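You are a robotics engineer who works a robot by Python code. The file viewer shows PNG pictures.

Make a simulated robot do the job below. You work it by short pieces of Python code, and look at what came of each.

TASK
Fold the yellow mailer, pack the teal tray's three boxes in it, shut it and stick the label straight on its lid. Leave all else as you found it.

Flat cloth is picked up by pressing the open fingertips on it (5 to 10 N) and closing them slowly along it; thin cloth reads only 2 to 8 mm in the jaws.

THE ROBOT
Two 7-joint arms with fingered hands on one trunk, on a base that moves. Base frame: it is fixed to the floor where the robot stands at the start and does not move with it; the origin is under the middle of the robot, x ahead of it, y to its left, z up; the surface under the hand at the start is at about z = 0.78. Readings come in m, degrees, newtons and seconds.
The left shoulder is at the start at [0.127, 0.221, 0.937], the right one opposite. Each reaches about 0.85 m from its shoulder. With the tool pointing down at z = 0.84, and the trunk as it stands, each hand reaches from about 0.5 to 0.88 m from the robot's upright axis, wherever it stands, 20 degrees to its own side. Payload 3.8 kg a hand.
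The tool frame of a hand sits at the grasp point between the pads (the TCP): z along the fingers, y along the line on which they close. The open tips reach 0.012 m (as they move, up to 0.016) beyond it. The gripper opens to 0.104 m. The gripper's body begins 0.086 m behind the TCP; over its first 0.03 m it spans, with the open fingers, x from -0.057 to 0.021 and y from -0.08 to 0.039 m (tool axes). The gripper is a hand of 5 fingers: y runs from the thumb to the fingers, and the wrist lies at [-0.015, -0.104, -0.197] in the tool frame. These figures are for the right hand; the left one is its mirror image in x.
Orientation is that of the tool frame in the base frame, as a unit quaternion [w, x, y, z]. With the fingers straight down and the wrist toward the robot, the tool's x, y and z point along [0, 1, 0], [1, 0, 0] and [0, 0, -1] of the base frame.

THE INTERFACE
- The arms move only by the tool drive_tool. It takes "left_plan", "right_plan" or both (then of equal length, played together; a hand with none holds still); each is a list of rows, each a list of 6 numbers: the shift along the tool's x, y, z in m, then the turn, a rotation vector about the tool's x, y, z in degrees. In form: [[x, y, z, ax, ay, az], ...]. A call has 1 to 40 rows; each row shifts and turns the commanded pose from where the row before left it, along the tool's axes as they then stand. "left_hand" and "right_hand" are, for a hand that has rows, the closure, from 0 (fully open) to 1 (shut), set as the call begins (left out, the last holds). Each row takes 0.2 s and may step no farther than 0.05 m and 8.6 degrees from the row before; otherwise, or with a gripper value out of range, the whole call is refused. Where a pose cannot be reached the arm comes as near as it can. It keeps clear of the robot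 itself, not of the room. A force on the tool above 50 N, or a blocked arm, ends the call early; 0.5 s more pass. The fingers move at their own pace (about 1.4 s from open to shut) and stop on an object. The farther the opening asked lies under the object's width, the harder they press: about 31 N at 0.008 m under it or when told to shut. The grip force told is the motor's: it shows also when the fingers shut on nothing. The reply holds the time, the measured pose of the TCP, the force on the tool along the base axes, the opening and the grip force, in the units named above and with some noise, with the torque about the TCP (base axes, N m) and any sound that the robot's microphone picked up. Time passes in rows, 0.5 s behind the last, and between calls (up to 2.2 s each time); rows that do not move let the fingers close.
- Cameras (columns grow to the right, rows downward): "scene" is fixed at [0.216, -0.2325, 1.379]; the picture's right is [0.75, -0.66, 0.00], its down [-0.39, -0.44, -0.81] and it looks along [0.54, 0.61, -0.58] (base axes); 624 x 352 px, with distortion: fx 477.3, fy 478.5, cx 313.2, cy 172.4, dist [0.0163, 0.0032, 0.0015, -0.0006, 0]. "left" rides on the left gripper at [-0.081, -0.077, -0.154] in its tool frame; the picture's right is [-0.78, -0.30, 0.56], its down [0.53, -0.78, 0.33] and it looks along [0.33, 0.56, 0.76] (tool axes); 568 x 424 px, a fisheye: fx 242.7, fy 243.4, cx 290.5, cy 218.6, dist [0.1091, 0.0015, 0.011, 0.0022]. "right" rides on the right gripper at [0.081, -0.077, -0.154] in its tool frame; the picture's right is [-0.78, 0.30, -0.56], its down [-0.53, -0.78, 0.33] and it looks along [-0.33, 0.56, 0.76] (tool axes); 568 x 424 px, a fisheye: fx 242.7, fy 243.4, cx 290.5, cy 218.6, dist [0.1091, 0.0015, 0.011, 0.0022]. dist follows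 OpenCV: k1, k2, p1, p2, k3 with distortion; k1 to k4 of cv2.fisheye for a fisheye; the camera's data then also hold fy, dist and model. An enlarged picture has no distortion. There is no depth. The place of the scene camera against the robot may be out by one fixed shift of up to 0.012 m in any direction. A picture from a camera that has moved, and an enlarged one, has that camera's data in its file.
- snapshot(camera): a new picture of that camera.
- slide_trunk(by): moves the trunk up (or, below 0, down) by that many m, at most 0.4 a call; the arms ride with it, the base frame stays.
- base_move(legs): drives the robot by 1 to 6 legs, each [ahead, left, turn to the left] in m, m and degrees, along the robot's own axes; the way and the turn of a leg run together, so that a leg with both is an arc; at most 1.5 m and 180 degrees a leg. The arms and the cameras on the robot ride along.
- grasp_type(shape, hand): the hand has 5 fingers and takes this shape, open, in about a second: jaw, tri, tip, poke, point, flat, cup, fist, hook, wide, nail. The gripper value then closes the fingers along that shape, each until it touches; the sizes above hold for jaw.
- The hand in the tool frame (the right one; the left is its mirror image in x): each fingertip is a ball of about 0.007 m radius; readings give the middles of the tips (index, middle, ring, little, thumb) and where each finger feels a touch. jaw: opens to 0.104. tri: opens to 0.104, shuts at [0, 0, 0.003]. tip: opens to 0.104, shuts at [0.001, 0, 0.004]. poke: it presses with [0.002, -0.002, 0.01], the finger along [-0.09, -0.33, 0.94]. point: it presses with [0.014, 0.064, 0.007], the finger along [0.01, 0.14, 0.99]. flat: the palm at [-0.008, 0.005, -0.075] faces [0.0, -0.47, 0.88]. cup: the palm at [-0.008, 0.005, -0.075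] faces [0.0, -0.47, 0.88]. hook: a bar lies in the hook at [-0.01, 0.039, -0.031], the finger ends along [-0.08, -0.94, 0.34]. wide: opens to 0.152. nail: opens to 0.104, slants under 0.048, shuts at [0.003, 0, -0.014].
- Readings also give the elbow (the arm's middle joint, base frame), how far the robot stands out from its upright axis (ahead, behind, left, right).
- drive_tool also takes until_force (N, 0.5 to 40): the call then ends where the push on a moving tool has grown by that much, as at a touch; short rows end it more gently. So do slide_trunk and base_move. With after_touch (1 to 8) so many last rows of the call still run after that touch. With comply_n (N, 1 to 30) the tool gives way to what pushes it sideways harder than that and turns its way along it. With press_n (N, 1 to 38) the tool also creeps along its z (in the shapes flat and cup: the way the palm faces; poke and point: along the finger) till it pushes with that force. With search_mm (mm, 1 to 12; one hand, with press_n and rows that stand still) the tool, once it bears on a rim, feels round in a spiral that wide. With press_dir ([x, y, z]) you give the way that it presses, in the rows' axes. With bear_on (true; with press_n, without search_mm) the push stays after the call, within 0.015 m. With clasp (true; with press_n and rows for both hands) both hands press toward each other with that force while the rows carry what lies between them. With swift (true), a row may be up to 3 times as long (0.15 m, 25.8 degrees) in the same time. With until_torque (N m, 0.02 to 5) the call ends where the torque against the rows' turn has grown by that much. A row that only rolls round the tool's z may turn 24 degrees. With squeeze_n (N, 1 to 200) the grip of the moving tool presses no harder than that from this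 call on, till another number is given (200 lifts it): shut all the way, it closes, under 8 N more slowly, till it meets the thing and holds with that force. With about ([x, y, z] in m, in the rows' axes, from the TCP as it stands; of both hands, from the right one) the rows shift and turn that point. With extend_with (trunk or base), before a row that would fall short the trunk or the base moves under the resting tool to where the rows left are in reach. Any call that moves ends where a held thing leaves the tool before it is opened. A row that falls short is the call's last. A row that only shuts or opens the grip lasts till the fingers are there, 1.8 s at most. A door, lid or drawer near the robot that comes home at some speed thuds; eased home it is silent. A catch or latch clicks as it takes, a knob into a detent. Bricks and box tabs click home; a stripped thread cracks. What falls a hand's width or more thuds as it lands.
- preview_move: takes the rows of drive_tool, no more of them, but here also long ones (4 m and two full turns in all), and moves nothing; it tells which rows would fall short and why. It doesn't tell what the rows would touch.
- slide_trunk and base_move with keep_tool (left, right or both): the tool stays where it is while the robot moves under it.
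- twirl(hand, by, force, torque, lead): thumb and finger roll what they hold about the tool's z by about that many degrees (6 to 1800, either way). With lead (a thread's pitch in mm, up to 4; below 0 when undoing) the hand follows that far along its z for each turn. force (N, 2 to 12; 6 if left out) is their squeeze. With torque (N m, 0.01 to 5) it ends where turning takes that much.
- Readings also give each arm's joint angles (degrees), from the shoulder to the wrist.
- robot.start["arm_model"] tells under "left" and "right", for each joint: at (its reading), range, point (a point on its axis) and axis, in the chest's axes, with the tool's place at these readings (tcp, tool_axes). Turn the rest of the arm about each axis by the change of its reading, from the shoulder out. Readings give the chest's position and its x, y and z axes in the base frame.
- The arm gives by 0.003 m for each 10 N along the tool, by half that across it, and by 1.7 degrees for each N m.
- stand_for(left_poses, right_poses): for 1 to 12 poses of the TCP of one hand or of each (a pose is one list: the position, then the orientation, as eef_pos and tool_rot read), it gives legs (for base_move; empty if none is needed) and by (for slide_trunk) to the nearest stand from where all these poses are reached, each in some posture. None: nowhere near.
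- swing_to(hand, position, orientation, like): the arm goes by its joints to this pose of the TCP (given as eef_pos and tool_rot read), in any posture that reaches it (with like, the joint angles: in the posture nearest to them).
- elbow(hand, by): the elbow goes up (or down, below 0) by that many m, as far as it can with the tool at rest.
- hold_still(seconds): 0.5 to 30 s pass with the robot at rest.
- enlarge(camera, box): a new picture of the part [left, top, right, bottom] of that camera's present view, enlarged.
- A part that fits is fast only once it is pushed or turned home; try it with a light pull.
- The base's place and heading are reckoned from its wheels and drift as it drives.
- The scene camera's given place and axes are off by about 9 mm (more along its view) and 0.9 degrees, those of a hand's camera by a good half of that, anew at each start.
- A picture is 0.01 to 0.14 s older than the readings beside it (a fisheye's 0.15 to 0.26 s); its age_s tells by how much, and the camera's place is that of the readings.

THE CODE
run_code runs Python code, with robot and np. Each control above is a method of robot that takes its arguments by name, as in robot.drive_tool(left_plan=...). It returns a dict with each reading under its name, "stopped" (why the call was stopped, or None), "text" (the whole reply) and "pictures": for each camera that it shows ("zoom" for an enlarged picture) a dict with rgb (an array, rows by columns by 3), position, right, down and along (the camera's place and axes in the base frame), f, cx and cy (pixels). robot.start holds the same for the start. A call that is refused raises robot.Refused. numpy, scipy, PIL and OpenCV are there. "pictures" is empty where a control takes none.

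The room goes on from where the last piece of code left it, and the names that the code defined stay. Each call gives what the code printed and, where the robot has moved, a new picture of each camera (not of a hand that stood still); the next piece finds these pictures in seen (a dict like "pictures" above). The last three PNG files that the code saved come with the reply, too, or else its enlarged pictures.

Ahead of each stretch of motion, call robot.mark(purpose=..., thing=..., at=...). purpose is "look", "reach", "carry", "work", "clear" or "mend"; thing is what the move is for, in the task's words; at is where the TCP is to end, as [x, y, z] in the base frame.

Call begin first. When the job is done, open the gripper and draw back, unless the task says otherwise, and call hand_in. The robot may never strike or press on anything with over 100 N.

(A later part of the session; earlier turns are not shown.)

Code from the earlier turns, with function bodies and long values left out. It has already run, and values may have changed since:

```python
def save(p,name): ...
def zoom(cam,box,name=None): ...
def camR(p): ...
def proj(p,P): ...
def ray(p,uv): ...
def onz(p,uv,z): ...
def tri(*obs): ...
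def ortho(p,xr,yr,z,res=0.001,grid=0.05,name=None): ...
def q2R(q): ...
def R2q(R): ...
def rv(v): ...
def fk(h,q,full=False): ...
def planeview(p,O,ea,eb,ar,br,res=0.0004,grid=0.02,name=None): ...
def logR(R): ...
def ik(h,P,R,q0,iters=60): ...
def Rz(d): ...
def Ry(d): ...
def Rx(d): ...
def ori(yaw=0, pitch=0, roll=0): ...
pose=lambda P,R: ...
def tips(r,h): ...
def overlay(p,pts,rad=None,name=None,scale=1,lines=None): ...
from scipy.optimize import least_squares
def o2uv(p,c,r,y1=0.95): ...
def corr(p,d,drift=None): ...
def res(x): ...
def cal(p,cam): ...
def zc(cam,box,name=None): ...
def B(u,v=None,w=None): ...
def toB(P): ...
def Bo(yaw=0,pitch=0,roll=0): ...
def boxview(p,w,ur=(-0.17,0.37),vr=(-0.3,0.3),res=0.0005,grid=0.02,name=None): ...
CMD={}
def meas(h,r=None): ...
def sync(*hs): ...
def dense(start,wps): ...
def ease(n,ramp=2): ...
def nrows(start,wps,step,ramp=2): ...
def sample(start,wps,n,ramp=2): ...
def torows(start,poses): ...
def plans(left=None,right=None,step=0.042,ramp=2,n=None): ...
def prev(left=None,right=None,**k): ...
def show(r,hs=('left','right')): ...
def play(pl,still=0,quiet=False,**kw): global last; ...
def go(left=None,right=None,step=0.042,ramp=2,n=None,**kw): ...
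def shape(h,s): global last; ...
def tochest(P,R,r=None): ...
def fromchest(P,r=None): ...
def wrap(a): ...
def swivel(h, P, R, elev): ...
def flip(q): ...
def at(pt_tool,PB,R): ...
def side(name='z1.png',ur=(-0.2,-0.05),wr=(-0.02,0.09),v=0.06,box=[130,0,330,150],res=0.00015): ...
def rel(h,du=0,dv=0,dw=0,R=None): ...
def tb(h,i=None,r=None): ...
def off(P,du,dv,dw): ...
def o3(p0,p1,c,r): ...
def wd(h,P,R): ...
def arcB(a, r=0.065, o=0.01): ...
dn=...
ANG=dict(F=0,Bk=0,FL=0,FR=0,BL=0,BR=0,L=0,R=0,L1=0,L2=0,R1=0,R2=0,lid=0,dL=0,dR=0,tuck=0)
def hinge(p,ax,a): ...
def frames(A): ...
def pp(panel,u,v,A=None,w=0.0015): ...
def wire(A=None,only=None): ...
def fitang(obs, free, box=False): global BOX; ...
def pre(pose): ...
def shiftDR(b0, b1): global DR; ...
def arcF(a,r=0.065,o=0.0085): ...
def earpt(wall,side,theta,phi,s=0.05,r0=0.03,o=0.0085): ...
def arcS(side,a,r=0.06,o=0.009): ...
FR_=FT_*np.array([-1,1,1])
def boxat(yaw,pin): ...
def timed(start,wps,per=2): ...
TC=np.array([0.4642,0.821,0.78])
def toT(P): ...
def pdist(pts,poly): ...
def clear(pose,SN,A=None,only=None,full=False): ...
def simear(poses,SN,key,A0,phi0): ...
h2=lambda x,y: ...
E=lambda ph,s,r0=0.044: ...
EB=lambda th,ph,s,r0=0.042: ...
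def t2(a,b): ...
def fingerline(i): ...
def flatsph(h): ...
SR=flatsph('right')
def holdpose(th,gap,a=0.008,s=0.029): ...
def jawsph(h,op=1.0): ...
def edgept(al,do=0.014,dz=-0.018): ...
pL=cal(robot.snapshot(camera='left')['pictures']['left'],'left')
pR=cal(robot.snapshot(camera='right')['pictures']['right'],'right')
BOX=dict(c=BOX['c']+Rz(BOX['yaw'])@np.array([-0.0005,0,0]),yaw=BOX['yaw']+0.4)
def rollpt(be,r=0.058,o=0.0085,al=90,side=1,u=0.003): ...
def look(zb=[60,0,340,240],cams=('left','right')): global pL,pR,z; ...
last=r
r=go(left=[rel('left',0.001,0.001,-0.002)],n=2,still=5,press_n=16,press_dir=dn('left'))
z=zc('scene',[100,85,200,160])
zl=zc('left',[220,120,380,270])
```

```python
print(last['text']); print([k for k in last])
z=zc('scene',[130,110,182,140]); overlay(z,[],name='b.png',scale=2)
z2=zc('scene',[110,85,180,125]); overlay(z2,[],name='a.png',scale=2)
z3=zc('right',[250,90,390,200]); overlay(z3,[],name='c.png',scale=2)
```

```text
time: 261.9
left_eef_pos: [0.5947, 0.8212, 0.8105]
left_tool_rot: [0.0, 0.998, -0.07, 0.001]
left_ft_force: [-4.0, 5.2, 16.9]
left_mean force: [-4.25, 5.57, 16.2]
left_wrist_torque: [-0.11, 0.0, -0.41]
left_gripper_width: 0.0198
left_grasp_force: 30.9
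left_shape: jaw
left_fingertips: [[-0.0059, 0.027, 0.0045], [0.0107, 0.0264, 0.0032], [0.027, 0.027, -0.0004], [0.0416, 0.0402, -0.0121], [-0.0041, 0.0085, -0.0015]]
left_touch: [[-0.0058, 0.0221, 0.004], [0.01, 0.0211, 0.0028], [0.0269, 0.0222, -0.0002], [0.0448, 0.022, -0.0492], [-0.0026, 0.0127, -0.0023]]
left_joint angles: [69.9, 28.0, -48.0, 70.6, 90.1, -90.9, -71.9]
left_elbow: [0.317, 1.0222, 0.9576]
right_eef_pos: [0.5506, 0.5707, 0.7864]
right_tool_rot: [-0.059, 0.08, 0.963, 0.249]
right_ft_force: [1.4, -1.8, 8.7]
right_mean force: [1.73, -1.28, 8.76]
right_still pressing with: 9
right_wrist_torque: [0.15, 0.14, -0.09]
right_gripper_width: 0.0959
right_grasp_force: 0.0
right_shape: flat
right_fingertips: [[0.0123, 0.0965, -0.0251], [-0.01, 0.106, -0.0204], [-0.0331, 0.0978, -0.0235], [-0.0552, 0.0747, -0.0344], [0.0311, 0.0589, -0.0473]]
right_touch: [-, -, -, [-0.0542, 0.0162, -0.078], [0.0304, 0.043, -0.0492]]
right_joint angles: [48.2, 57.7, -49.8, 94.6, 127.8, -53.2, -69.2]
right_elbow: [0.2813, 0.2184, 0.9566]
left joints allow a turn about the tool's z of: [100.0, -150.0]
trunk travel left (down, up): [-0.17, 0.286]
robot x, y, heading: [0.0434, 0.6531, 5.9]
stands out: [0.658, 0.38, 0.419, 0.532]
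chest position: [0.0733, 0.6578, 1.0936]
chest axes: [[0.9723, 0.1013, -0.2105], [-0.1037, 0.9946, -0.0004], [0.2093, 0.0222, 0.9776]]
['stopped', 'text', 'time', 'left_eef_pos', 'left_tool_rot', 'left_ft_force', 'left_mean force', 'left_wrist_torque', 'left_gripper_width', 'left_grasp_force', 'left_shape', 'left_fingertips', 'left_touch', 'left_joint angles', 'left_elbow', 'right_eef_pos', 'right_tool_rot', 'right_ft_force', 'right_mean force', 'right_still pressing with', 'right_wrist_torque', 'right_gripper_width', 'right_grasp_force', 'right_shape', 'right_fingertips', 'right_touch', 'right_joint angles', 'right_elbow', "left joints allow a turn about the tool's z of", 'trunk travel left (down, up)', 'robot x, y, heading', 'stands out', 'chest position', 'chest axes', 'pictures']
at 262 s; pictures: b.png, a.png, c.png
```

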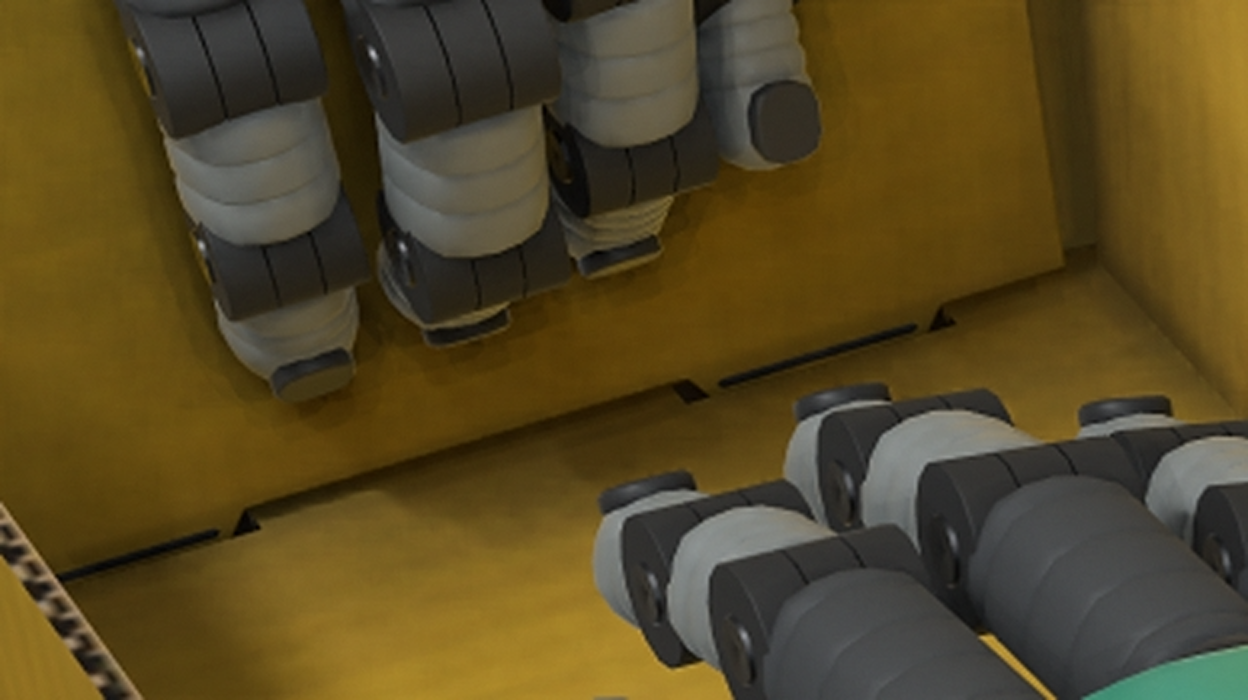

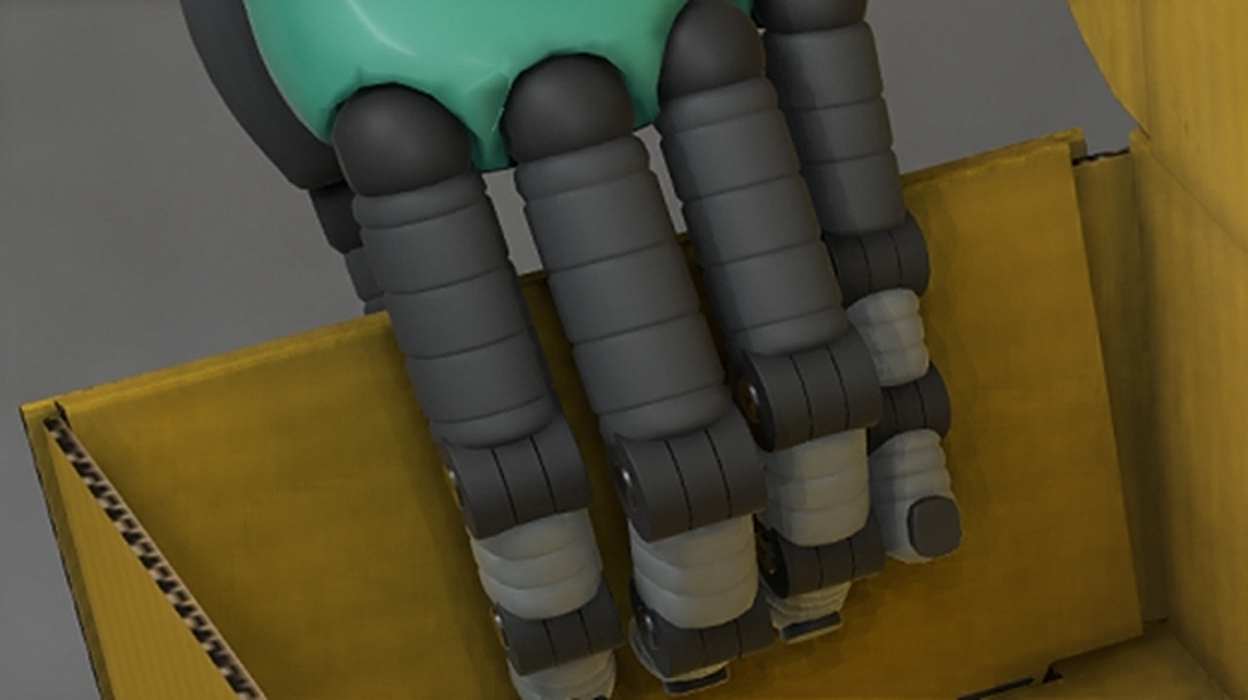

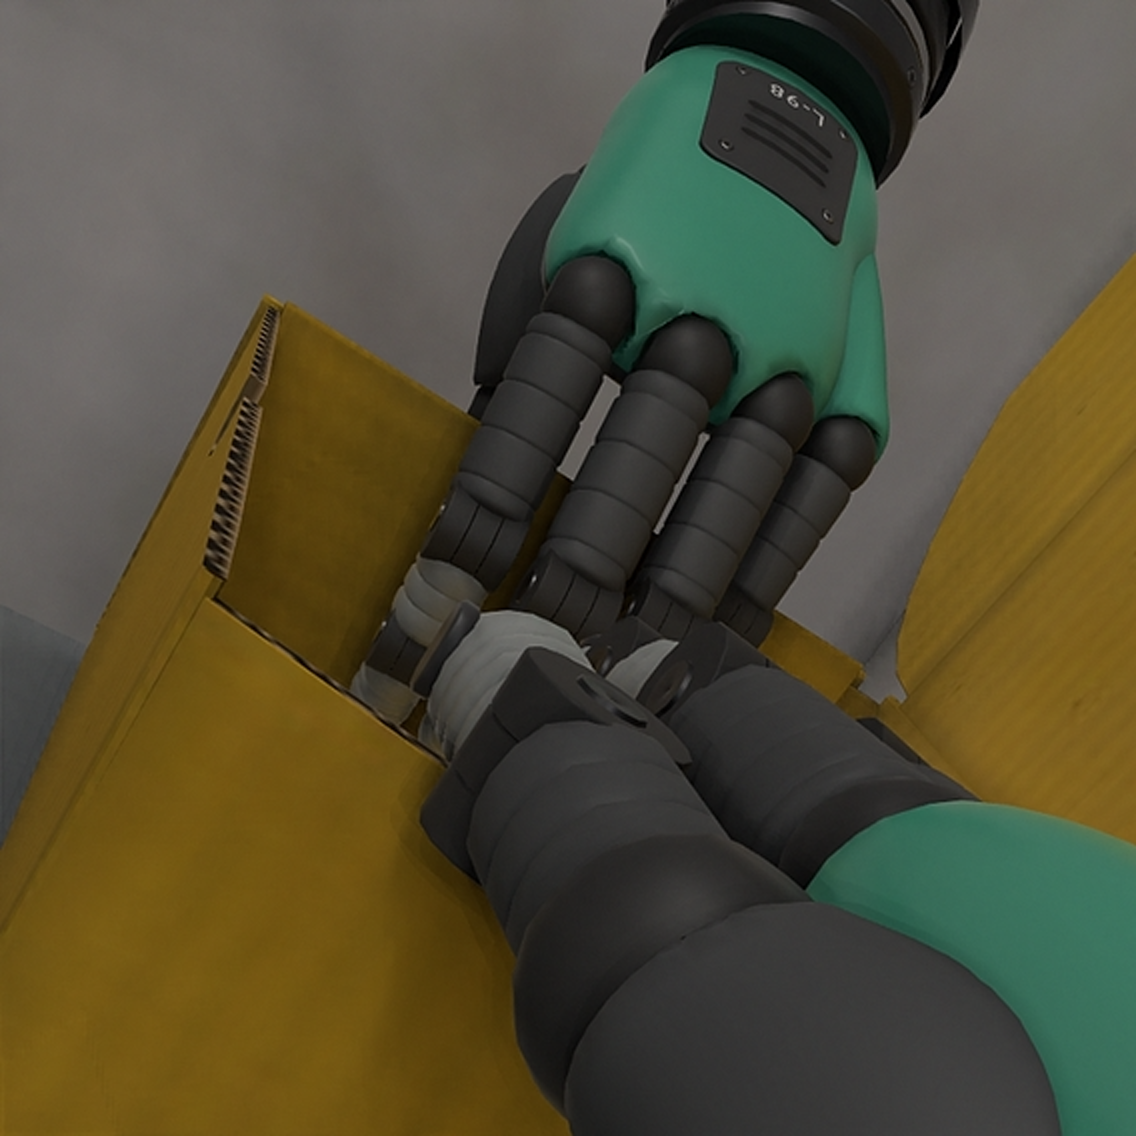

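```python
P,R=CMD['left']; c=np.array([0,0.018,0.0]); Pc=P+R@c
R2=Bo(-89,9); tgt=(Pc+B(-0.002,0.002,-0.003)-B(0,0,0)-R2@c,R2)
r=play({'left':timed(CMD['left'],[tgt],4)},still=6,press_n=28,press_dir=dn('left')); show(r,('right',)); print(tb('left'))
z=zc('scene',[130,110,182,140]); overlay(z,[],name='b.png',scale=2)
z2=zc('scene',[100,85,200,160]); overlay(z2,[],name='a.png',scale=2)
```

```text
t 264.1 stopped: None
  > left_mean force: [-1.31, 0.9, 27.2]
  > left_touch: [[-0.0052, 0.0221, 0.0033], [0.0097, 0.0218, 0.0019], [0.0267, 0.022, -0.0009], [0.0455, 0.029, -0.05], [-0.0016, 0.0135, -0.0018]]
  > right_mean force: [2.29, -0.76, 8.49]
  > right_touch: [-, -, -, [-0.0538, 0.0171, -0.0767], [0.032, 0.0424, -0.0494]]
  > left joints allow a turn about the tool's z of: [90.0, -160.0]
  left B [-0.0117  0.1215  0.0272] F(B) [-2.4  1.  28.2] w 0.0191 g 30.8 q [66.8, 28.1, -44.1, 67.4, 95.4, -90.0, -77.2] err [0. 0. 0.] 0.0
t 264.1 stopped: None
  > left_mean force: [-1.31, 0.9, 27.2]
  > left_touch: [[-0.0052, 0.0221, 0.0033], [0.0097, 0.0218, 0.0019], [0.0267, 0.022, -0.0009], [0.0455, 0.029, -0.05], [-0.0016, 0.0135, -0.0018]]
  > right_mean force: [2.29, -0.76, 8.49]
  > right_touch: [-, -, -, [-0.0538, 0.0171, -0.0767], [0.032, 0.0424, -0.0494]]
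  > left joints allow a turn about the tool's z of: [90.0, -160.0]
  right B [-0.0178 -0.1318  0.0071] F(B) [2.7 0.2 8.7] w 0.0959 g 0.0 q [48.2, 57.7, -49.9, 94.6, 127.8, -53.3, -69.2] err [-0.3 -2.2 -5.4] 0.5
[[-0.0171  0.0956  0.0282]
 [-0.0016  0.0947  0.0292]
 [ 0.0154  0.095   0.032 ]
 [ 0.0308  0.0806  0.048 ]
 [-0.0145  0.1138  0.0303]]
at 264 s; pictures: scene, left, b.png, a.png
```

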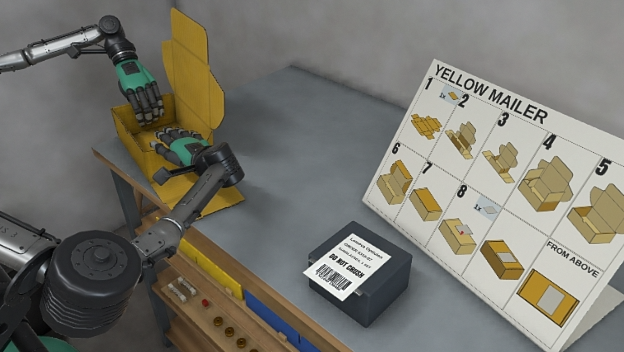

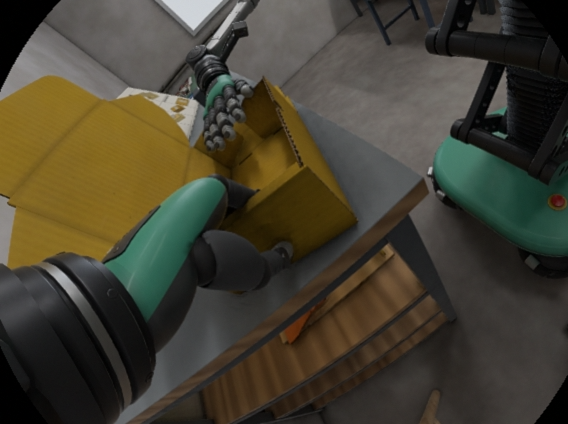

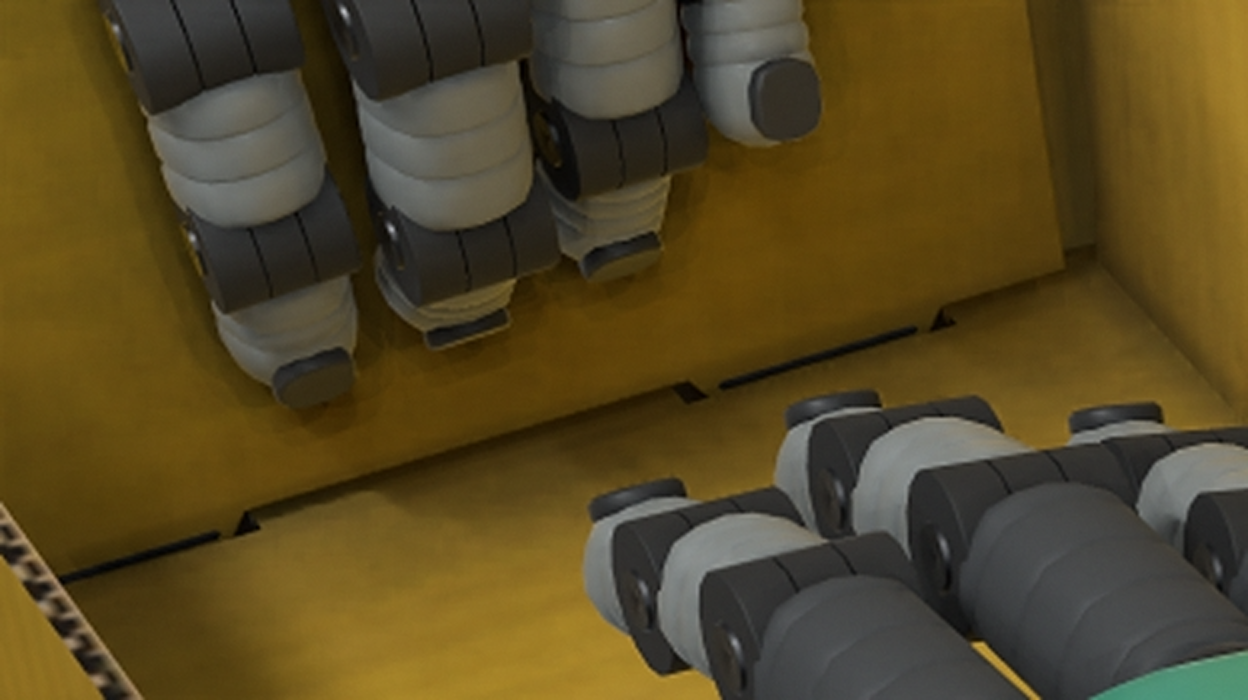

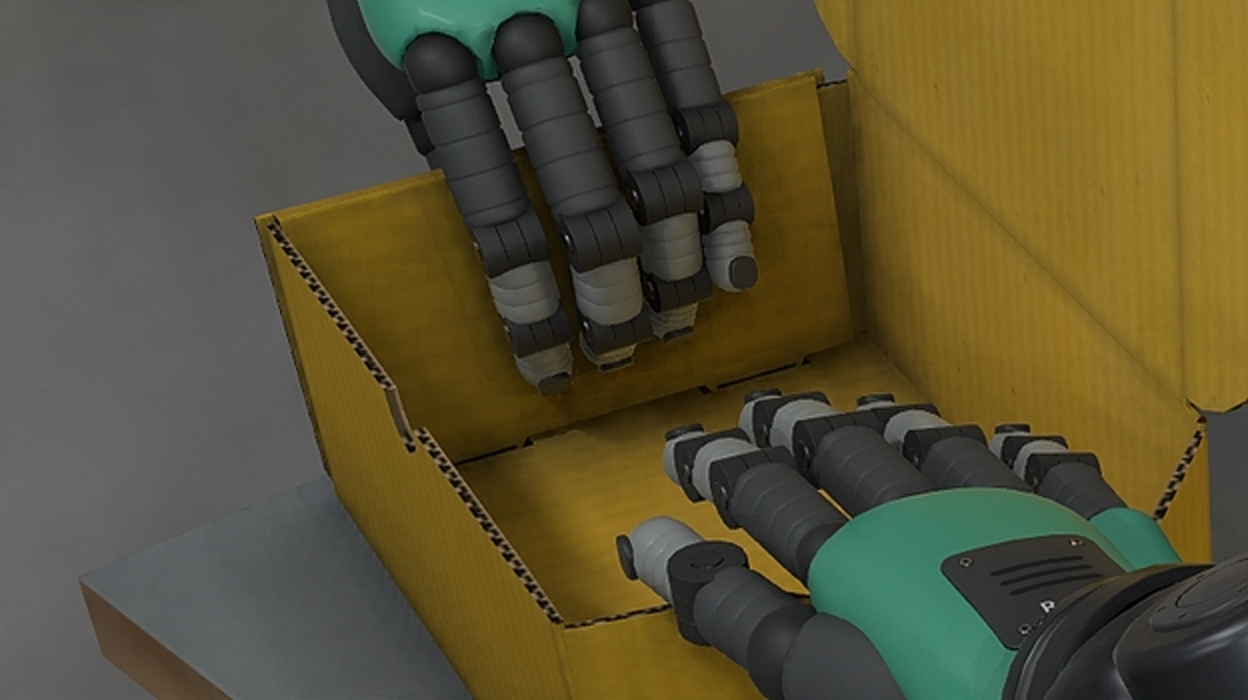

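```python
r=play({'left':[]},still=8,press_n=20,press_dir=dn('left'),squeeze_n=13); show(r,('right',)); print(tb('left'))
z=zc('scene',[130,110,182,140]); overlay(z,[],name='b.png',scale=2)
z2=zc('scene',[100,85,200,160]); overlay(z2,[],name='a.png',scale=2)
```

```text
t 266.2 stopped: None
  > left_mean force: [-2.72, -0.5, 19.37]
  > left_touch: [[-0.0097, 0.0279, -0.0528], -, [0.0289, 0.0198, -0.0011], [0.0471, 0.0297, -0.0519], [-0.0009, 0.0106, -0.0002]]
  > right_mean force: [1.62, -0.8, 8.58]
  > right_touch: [-, -, -, [-0.0543, 0.0176, -0.0773], [0.0331, 0.0425, -0.0492]]
  > left joints allow a turn about the tool's z of: [90.0, -240.0]
  > heard: click, click
  left B [-0.0106  0.1209  0.0237] F(B) [-3.2 -3.2 18.2] w 0.0209 g 13.4 q [66.0, 28.5, -43.7, 68.3, 95.4, -89.1, -77.1] err [0. 0. 0.] 0.0
t 266.2 stopped: None
  > left_mean force: [-2.72, -0.5, 19.37]
  > left_touch: [[-0.0097, 0.0279, -0.0528], -, [0.0289, 0.0198, -0.0011], [0.0471, 0.0297, -0.0519], [-0.0009, 0.0106, -0.0002]]
  > right_mean force: [1.62, -0.8, 8.58]
  > right_touch: [-, -, -, [-0.0543, 0.0176, -0.0773], [0.0331, 0.0425, -0.0492]]
  > left joints allow a turn about the tool's z of: [90.0, -240.0]
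  > heard: click, click
  right B [-0.0173 -0.1322  0.0066] F(B) [ 2.7 -0.4  8.7] w 0.0959 g 0.1 q [48.2, 57.7, -49.9, 94.7, 127.8, -53.3, -69.2] err [ 0.3 -2.6 -5.9] 0.6
[[-0.0153  0.0942  0.0243]
 [ 0.0011  0.0917  0.0261]
 [ 0.0167  0.0948  0.0288]
 [ 0.0317  0.0825  0.043 ]
 [-0.0116  0.1157  0.0252]]
at 266 s; pictures: scene, left, b.png, a.png
```

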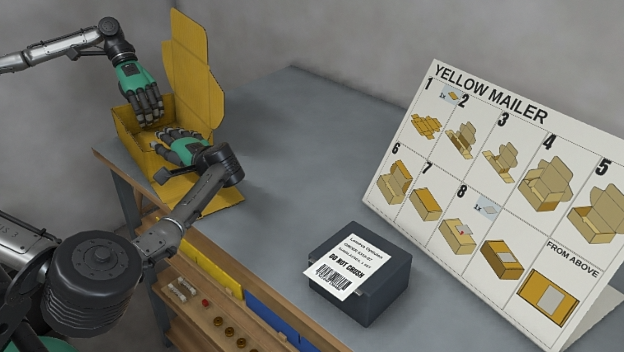

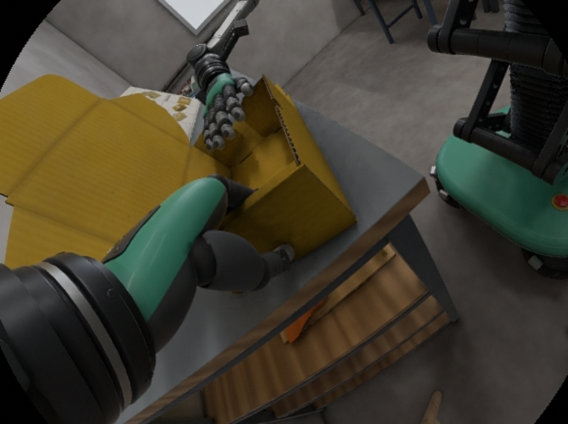

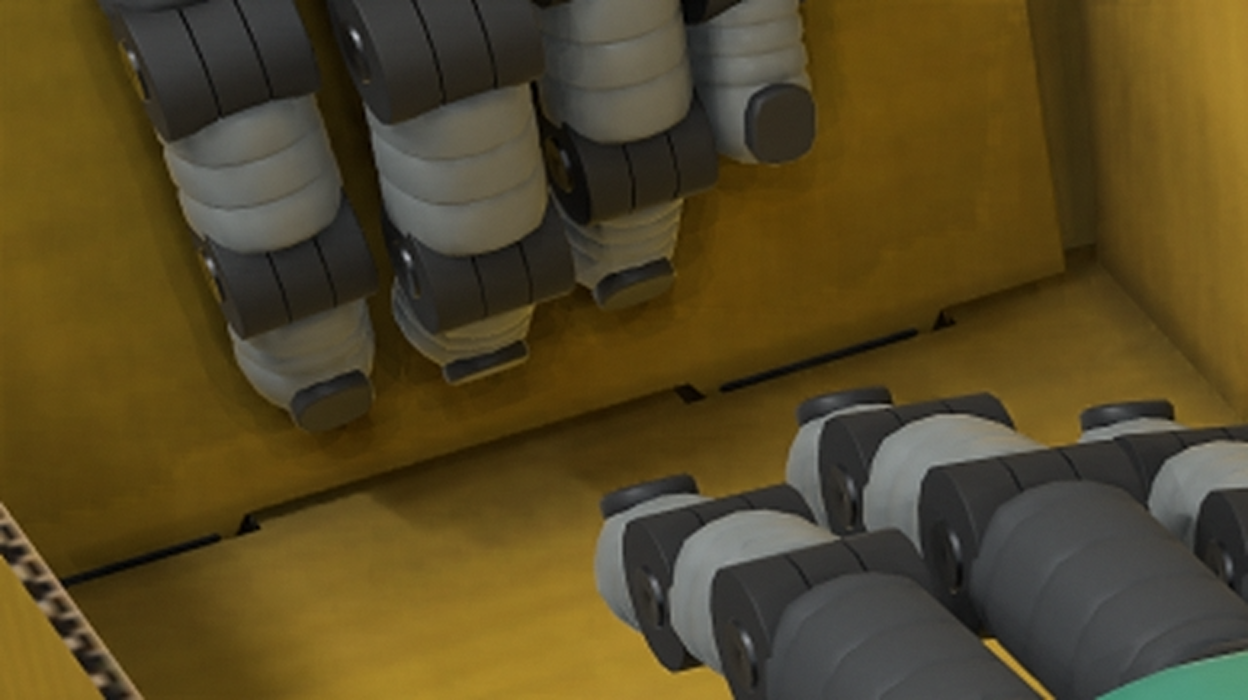

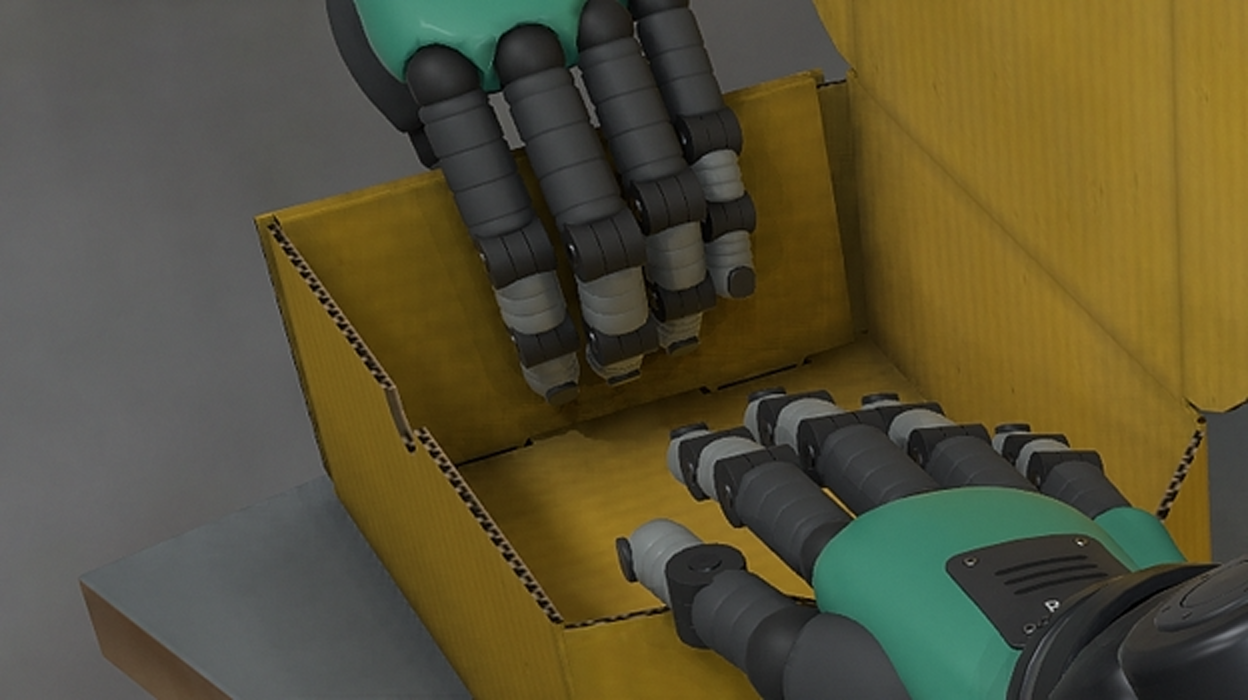

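```python
ANG.update(L=90,L1=88,L2=92,F=90,Bk=84)
obs=[(z2,h2(563,625),'F',-149,-110),(z2,h2(272,222),'F',-149,110),(z2,h2(1203,418),'Bk',149,-108),(z2,h2(333,478),'base',-72.5,113),(z2,h2(855,340),'L2',65.5,273),(z2,h2(527,441),'L2',-23,273),(z2,h2(820,70),'L',72.5,191),(z2,h2(255,216),'L',-72.5,191)]
fitang(obs,['F','Bk'],box=True); print(BOX, toT(B(-0.0725,0.113,0)))
B0=dict(BOX)
yawT=-21.5; corner=np.r_[np.array(TC[:2])+Rz(4.5)[:2,:2]@np.array([0.075,-0.035]),0.78]
B1=dict(c=corner-Rz(yawT)@np.array([-0.0725,0.113,0]),yaw=yawT)
def carry(pose,b0,b1,dz=0):
    Rr=Rz(b1['yaw']-b0['yaw']); return (b1['c']+Rr@(pose[0]-b0['c'])+np.array([0,0,dz]),Rr@pose[1])
sync('left','right')
wR0=[rel('right',0,-0.004,0.03)]
BOX=B1
print(B1,[toT(B(*p)) for p in ((-0.0725,-0.113,0),(-0.0655,-0.273,0),(0.0655,-0.273,0),(0,0,0))])
wR1=[(B(-0.02,-0.27,0.06),Bo(96,30,4)),(B(-0.045,-0.345,0.045),Bo(90,40))]
wL=[carry(CMD['left'],B0,B1,0.003)]
BOX=B0
pR0=sample(CMD['right'],wR0+wR1,14)
pL0=[rel('left',0,0,0.003)]*4+sample(rel('left',0,0,0.003),wL,10)
for p in pR0: print(np.round(toB(p[0]),3),wd('right',*p),clear(p,SR))
print(wd('left',*wL[0]))
print(robot.preview_move(left_plan=torows(CMD['left'],pL0),right_plan=torows(CMD['right'],pR0))['text'])
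```

```text
{'F': 90.5, 'Bk': 82.1} [-1.1092 -6.5462  0.7667] res mm [0.6 0.4 0.2 1.7 1.3 2.5 1.  1.6]
{'c': array([0.5851, 0.6918, 0.78  ]), 'yaw': np.float64(-7.696353859129612)} [ 0.0634 -0.0126]
{'c': array([0.5678, 0.6603, 0.78  ]), 'yaw': -21.5} [array([-0.0241, -0.2381]), array([-0.0879, -0.385 ]), array([ 0.0298, -0.4424]), array([ 0.0906, -0.1683])]
[-0.019 -0.126  0.015] 0.462 ('FR', 6.2, 'T0.7', [-160, -137, 4])
[-0.019 -0.128  0.031] 0.456 ('BR', 22.0, 'P', [172, -173, 18])
[-0.024 -0.145  0.045] 0.44 ('FR', 34.9, 'T0.0', [-189, -129, -1])
[-0.033 -0.167  0.05 ] 0.426 ('FR', 39.3, 'I0.0', [-186, -142, 24])
[-0.044 -0.189  0.054] 0.413 ('FR', 37.3, 'I0.0', [-189, -138, 0])
[-0.055 -0.211  0.056] 0.403 ('FR', 42.6, 'M0.0', [-193, -153, -7])
[-0.066 -0.232  0.058] 0.394 ('FR', 52.7, 'M0.0', [-195, -148, -31])
[-0.077 -0.254  0.059] 0.387 ('FR', 69.1, 'M0.0', [-197, -143, -56])
[-0.088 -0.276  0.06 ] 0.381 ('FR', 88.6, 'M0.0', [-198, -138, -80])
[-0.1   -0.297  0.06 ] 0.377 ('FR', 110.9, 'M0.0', [-199, -132, -105])
[-0.113 -0.318  0.057] 0.377 ('R2', 118.1, 'L0.0', [-48, -286, 127])
[-0.126 -0.338  0.052] 0.381 ('R2', 118.6, 'R0.0', [-79, -284, 127])
[-0.135 -0.351  0.047] 0.386 ('R2', 120.8, 'R0.0', [-88, -301, 126])
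[-0.139 -0.358  0.045] 0.388 ('R2', 122.7, 'R0.0', [-93, -309, 125])
0.584
every row is in reach
left fingertips at the last pose, as now bent (base frame): [[0.592, 0.762, 0.796], [0.607, 0.753, 0.796], [0.622, 0.749, 0.799], [0.632, 0.733, 0.814], [0.604, 0.779, 0.797]]
right fingertips at the last pose, as now bent (base frame): [[0.41, 0.415, 0.904], [0.434, 0.417, 0.906], [0.453, 0.401, 0.904], [0.463, 0.37, 0.899], [0.372, 0.384, 0.897]]
at 266 s; pictures: scene
```

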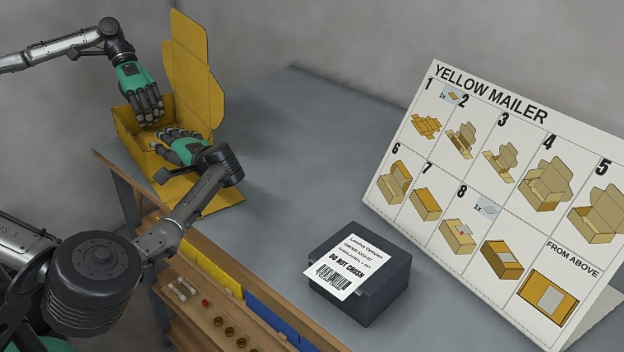

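```python
BOX=B0
up=rel('left',0,0,0.007); wL=[carry(up,B0,B1,0.0)]
pL0=[rel('left',0,0,0.002),rel('left',0,0,0.004),rel('left',0,0,0.006),up]+sample(up,wL,10)
robot.mark(purpose='carry',thing='yellow mailer: turn it so the right panel overhangs',at=[float(x) for x in wL[0][0]])
r=play({'left':pL0,'right':pR0},squeeze_n=28,still=1,quiet=True); BOX=B1; show(r); print(tb('left'))
sync('left','right')
ANG.update(FR=85,BR=72)
look()
```

```text
t 270.7 stopped: None
  > left_touch: [[-0.0058, 0.0236, 0.0029], [0.0101, 0.0215, 0.0016], [0.0264, 0.0209, -0.0005], -, [-0.0017, 0.014, -0.0004]]
  > left joints allow a turn about the tool's z of: [20.0, -250.0]
  > right joints allow a turn about the tool's z of: [80.0, -110.0]
  left B [-0.0094  0.1299  0.0221] F(B) [-3.2  0.7  9.6] w 0.018 g 28.2 q [74.6, 16.8, -47.6, 50.7, 94.8, -97.8, -89.3] err [-0.6  2.2 -8.6] 1.6
  right B [-0.0454 -0.3445  0.0435] F(B) [-0.4  0.1  0.3] w 0.0959 g 0.0 q [105.2, 119.2, -122.1, 114.3, 163.9, -60.7, -112.5] err [-0.4  0.5 -1.5] 0.7
[[-0.0147  0.1023  0.023 ]
 [ 0.002   0.1041  0.0235]
 [ 0.018   0.1061  0.026 ]
 [ 0.0331  0.106   0.0375]
 [-0.0114  0.1212  0.0242]]
at 271 s; pictures: scene, right, left, b.png, a.png, c.png
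```

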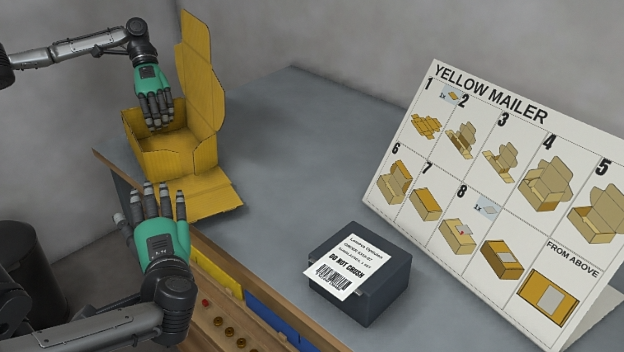

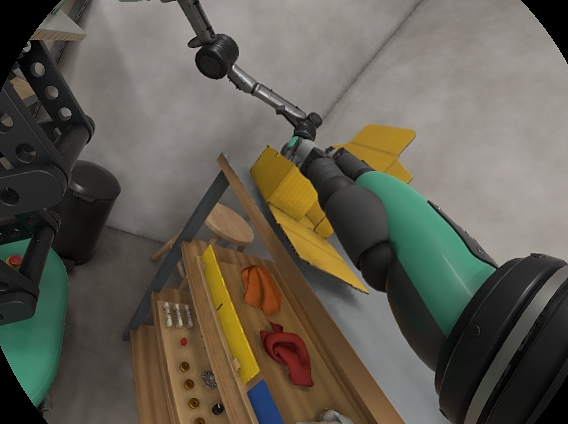

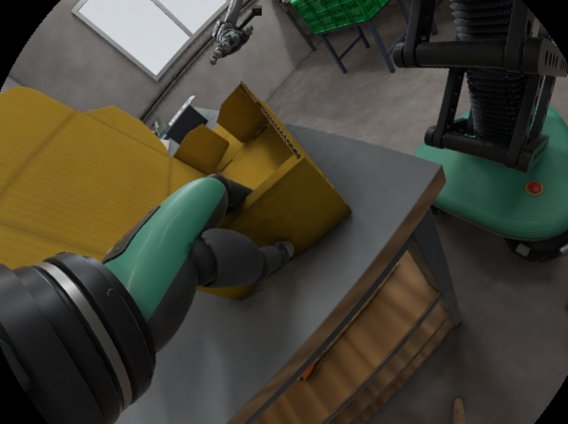

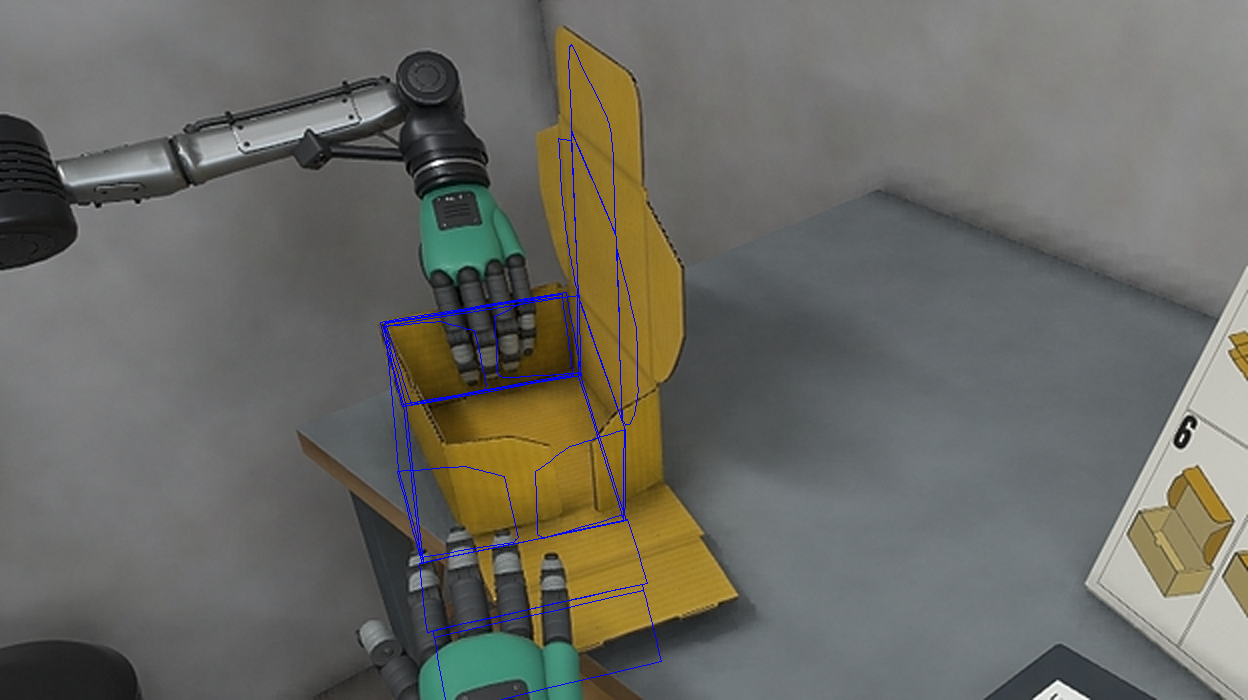

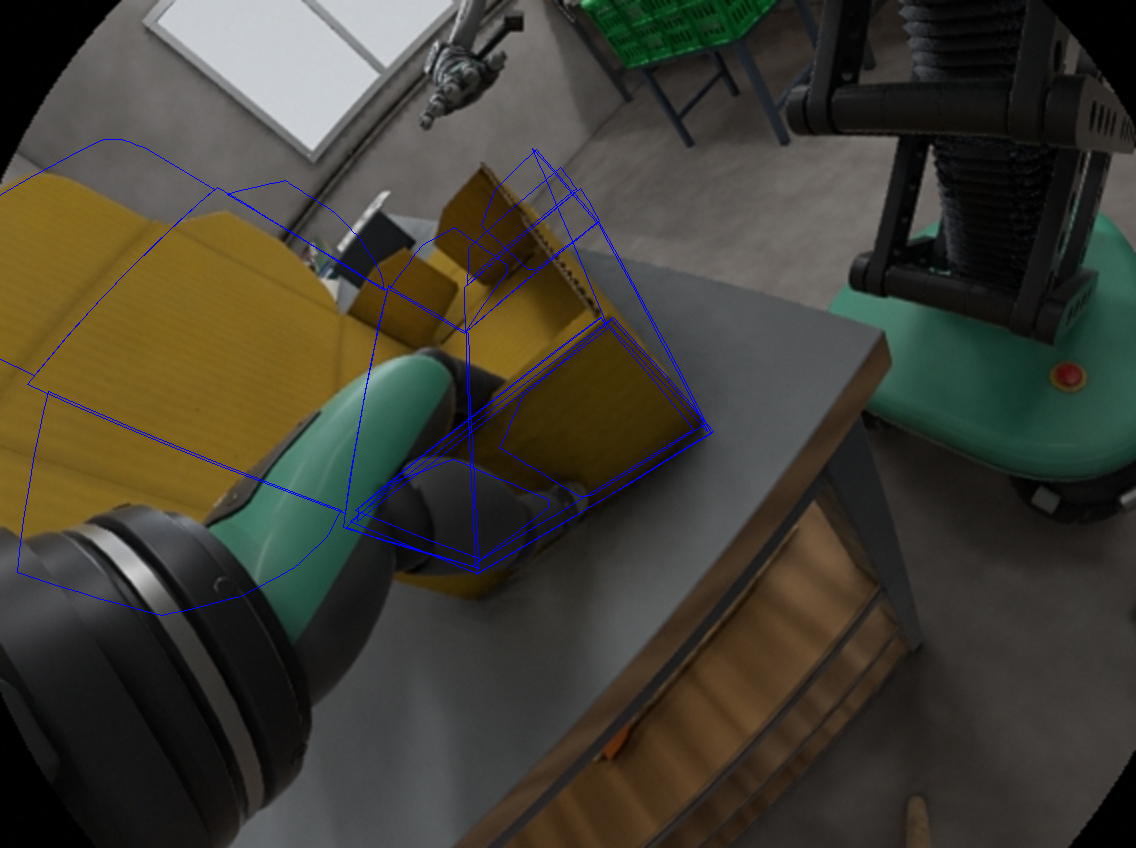

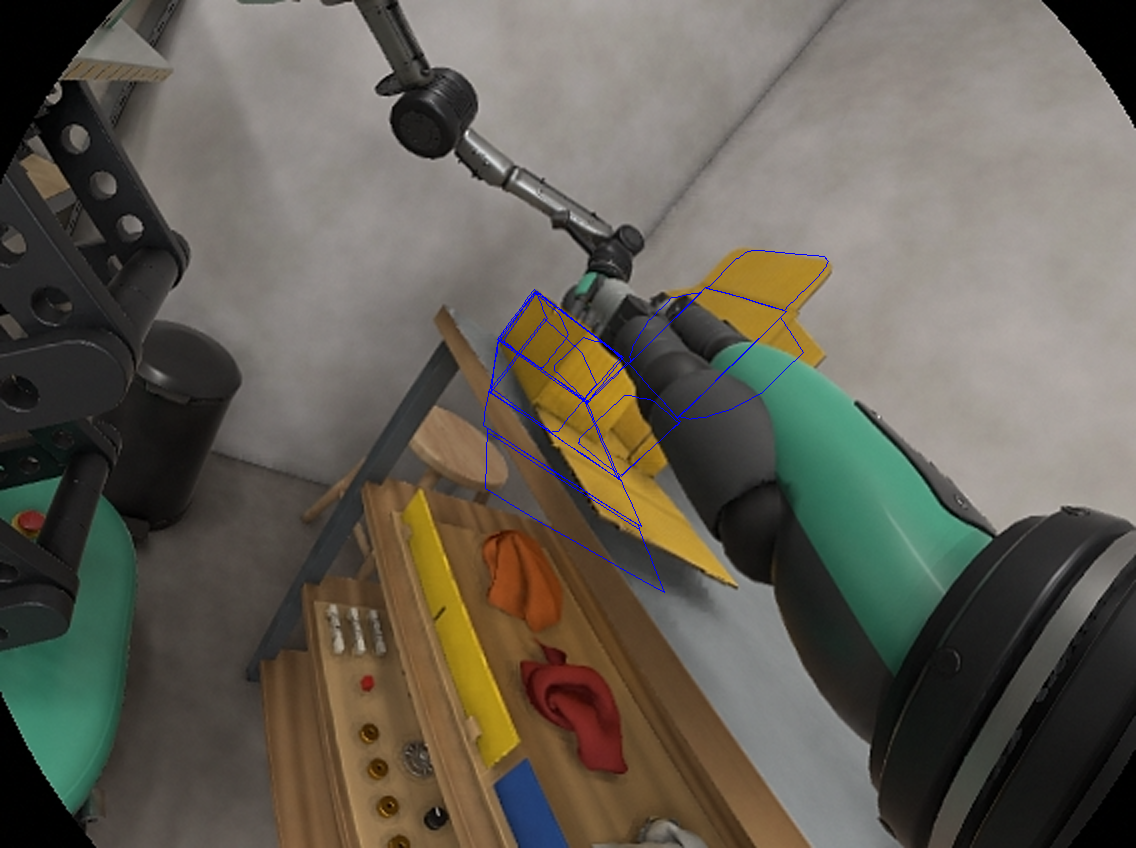

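```python
def fit6(obs,free,x0=(0,0,0,0)):
    b0=dict(BOX)
    def W(x,pan,u,v):
        A=dict(ANG); A.update(zip(free,x[4:])); p=pp(pan,u/1000,v/1000,A,0.003); e=np.array([0,0.1145,0])
        p=Rx(-x[3])@(p-e)+e
        return b0['c']+np.array([x[0],x[1],0])/1000+Rz(b0['yaw']+x[2])@p
    def f(x):
        out=[]
        for p,uv,pan,u,v in obs:
            o,d=ray(p,uv); out+=list(np.cross(W(x,pan,u,v)-o,d)*1000)
        return np.array(out)
    so=least_squares(f,list(x0)+[ANG[k] for k in free]); print(np.round(so.x,1),'res',np.round(np.linalg.norm(so.fun.reshape(-1,3),axis=1),1))
    return so.x,(lambda pan,u,v: W(so.x,pan,u,v))
z=zc('scene',[105,90,265,240]); overlay(z,[],name='b.png',scale=2)
```

```text
at 271 s; pictures: b.png
```

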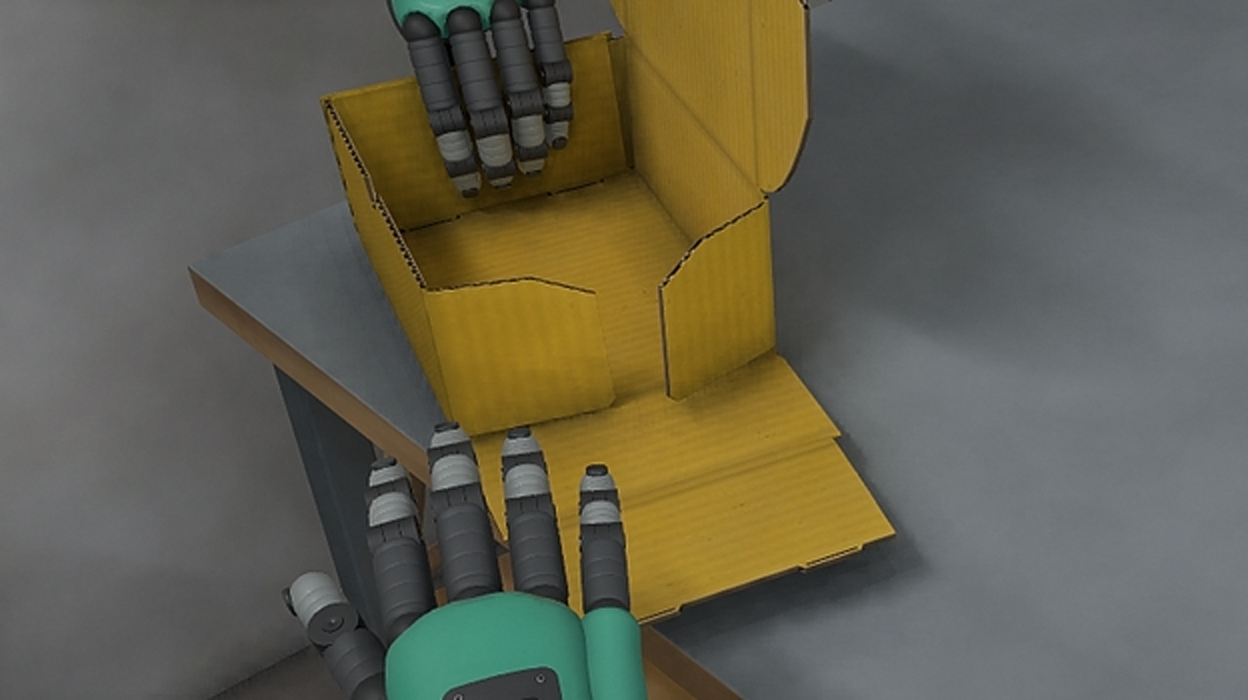

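```python
obs=[(z,h2(425,288),'F',-149,-110),(z,h2(329,103),'F',-149,110),(z,h2(766,199),'Bk',149,-109),(z,h2(776,351),'base',71.5,-111),(z,h2(841,433),'R',72.5,-191),(z,h2(894,533),'R2',65.5,-273),(z,h2(611,32),'L',72.5,191),(z,h2(321,98),'L',-72.5,191),(z,h2(595,291),'FR',-131,-177),(z,h2(661,287),'BR',131,-177),(z,h2(670,396),'BR',79,-177),(z,h2(613,401),'FR',-79,-177),(pL,h2(704,423),'base',-72.5,113),(pL,h2(484,165),'F',-149,-110),(pR,h2(737,586),'R2',65.5,-273)]
x,W=fit6(obs,['F','Bk','FR','BR'],(15,0,10,3))
for q in (('R2',-65.5,-273),('R2',65.5,-273),('base',-71.5,-113),('base',-71.5,113)):
    p=W(*q); print(q,np.round(p,3),toT(p))
```

```text
[17.1 -3.1  8.6  3.5 89.8 83.6 79.7 60.5] res [0.7 1.9 0.2 0.2 0.7 0.5 0.8 0.7 2.  0.8 0.8 2.1 1.9 0.5 1.1]
('R2', -65.5, -273) [0.46  0.407 0.807] [-0.0365 -0.4128]
('R2', 65.5, -273) [0.588 0.377 0.807] [ 0.0885 -0.452 ]
('base', -71.5, -113) [0.49  0.564 0.797] [ 0.0056 -0.2586]
('base', -71.5, 113) [0.54  0.784 0.783] [ 0.073  -0.0434]
at 271 s; pictures: none, as the robot has not moved
```

```python
BOX=dict(c=B1['c']+np.array([0.0171,-0.0031,0]),yaw=B1['yaw']+8.6); B0=dict(BOX)
ANG.update(F=90,Bk=83.5,FR=80,BR=60)
B1=dict(c=B0['c']+Rz(4.5)@np.array([-0.016,0,0]),yaw=B0['yaw']-2)
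BOX=B1
print([np.round(toT(B(*p)),3) for p in ((-0.0725,-0.113,0),(-0.0655,-0.273,0),(0.0655,-0.273,0),(0,0,0),(-0.0725,0.113,0))])
EB=lambda th,ph,s,r0=0.042: earpt('B',-1,th,ph,s,r0,0.0085)
we=[at(FR_[1],(0.035,-0.21,0.06),Bo(95,16)),at(FR_[1],EB(84,58,0.048,0.045),Bo(92,10)),at(FR_[1],EB(84,95,0.050,0.045),Bo(84,8)),at(FR_[2],EB(84,130,0.050,0.045),Bo(72,4)),at(FR_[2],EB(84,160,0.052,0.047),Bo(62,0,6))]
A=dict(ANG); simear(timed(we[0],we[1:],2),SR,'BR',A,60)
JB=np.array([-0.011,0.053,-0.012])
def edgeR(al,u,dr=0,dn_=0):
    a=np.radians(al); r=0.161+dr; return (u,-(0.113+r*np.cos(a)+dn_*np.sin(a)),0.0015+r*np.sin(a)-dn_*np.cos(a))
wback=[at(FR_[2],EB(84,110,0.052,0.05),Bo(76,6)),at(FR_[1],(0.0,-0.20,0.07),Bo(86,14)),(B(-0.045,-0.345,0.045),Bo(88,30))]
wj=[at(JB,edgeR(0,-0.05,0.035,-0.005),Bo(85,45)),at(JB,edgeR(0,-0.05,0.015,0.016),Bo(85,52)),at(JB,edgeR(0,-0.05,-0.001,0.003),Bo(85,52)),at(JB,edgeR(20,-0.048,-0.001),Bo(86,42)),at(JB,edgeR(40,-0.04),Bo(88,26)),at(JB,edgeR(62,-0.025),Bo(90,14)),at(JB,edgeR(90,-0.008),Bo(90,6))]
al=we+wback+wj
print([wd('right',*w) for w in al])
print(robot.preview_move(right_plan=torows(CMD['right'],al))['text'])
BOX=B0
```

```text
[array([-0.014, -0.255]), array([-0.061, -0.409]), array([ 0.063, -0.452]), array([ 0.091, -0.173]), array([ 0.061, -0.042])]
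[ 0.033 -0.276  0.013] wd 0.447 phi 60 (28.9, 'M0.0', [121, -178, -36]) other ('R', 45.1, 'M0.0')
[ 0.033 -0.244  0.013] wd 0.434 phi 60 (1.5, 'M0.0', [116, -158, -8]) other ('FR', 34.2, 'I0.0')
[ 0.019 -0.23   0.016] wd 0.408 phi 78 (0.1, 'M0.0', [116, -157, -7]) other ('FR', 16.5, 'I0.0')
[ 0.005 -0.215  0.018] wd 0.383 phi 95 (0.0, 'M0.0', [116, -160, -7]) other ('FR', 1.1, 'I0.0')
[-0.012 -0.189  0.02 ] wd 0.353 phi 117 (-0.5, 'M0.0', [113, -169, -6]) other ('FR', 4.0, 'I1.4')
[-0.028 -0.164  0.021] wd 0.327 phi 130 (0.3, 'R0.0', [116, -160, -7]) other ('FR', -4.4, 'T0.7')
[-0.027 -0.148  0.026] wd 0.331 phi 146 (0.1, 'R0.0', [117, -159, -7]) other ('FR', 8.6, 'T1.0')
[-0.026 -0.132  0.031] wd 0.336 phi 159 (-0.5, 'R0.0', [118, -162, -6]) other ('Bk', 8.0, 'L0.0')
[0.464, 0.434, 0.383, 0.327, 0.336, 0.33, 0.388, 0.414, 0.466, 0.489, 0.473, 0.413, 0.361, 0.347, 0.36]
right hand would fall short: row 9, 10, 11, 12 (row 9: joint 2, 3 at its end (1 is at the shoulder); short by 0.01 m and 2.0 degrees; another posture of the arm reaches the last pose; with extend_with the robot looks for a place from which the rows are in reach)
right fingertips at the last pose, as now bent (base frame): [[0.521, 0.595, 0.96], [0.545, 0.6, 0.956], [0.565, 0.586, 0.959], [0.58, 0.558, 0.969], [0.482, 0.563, 0.978]]
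at 271 s; pictures: scene
```

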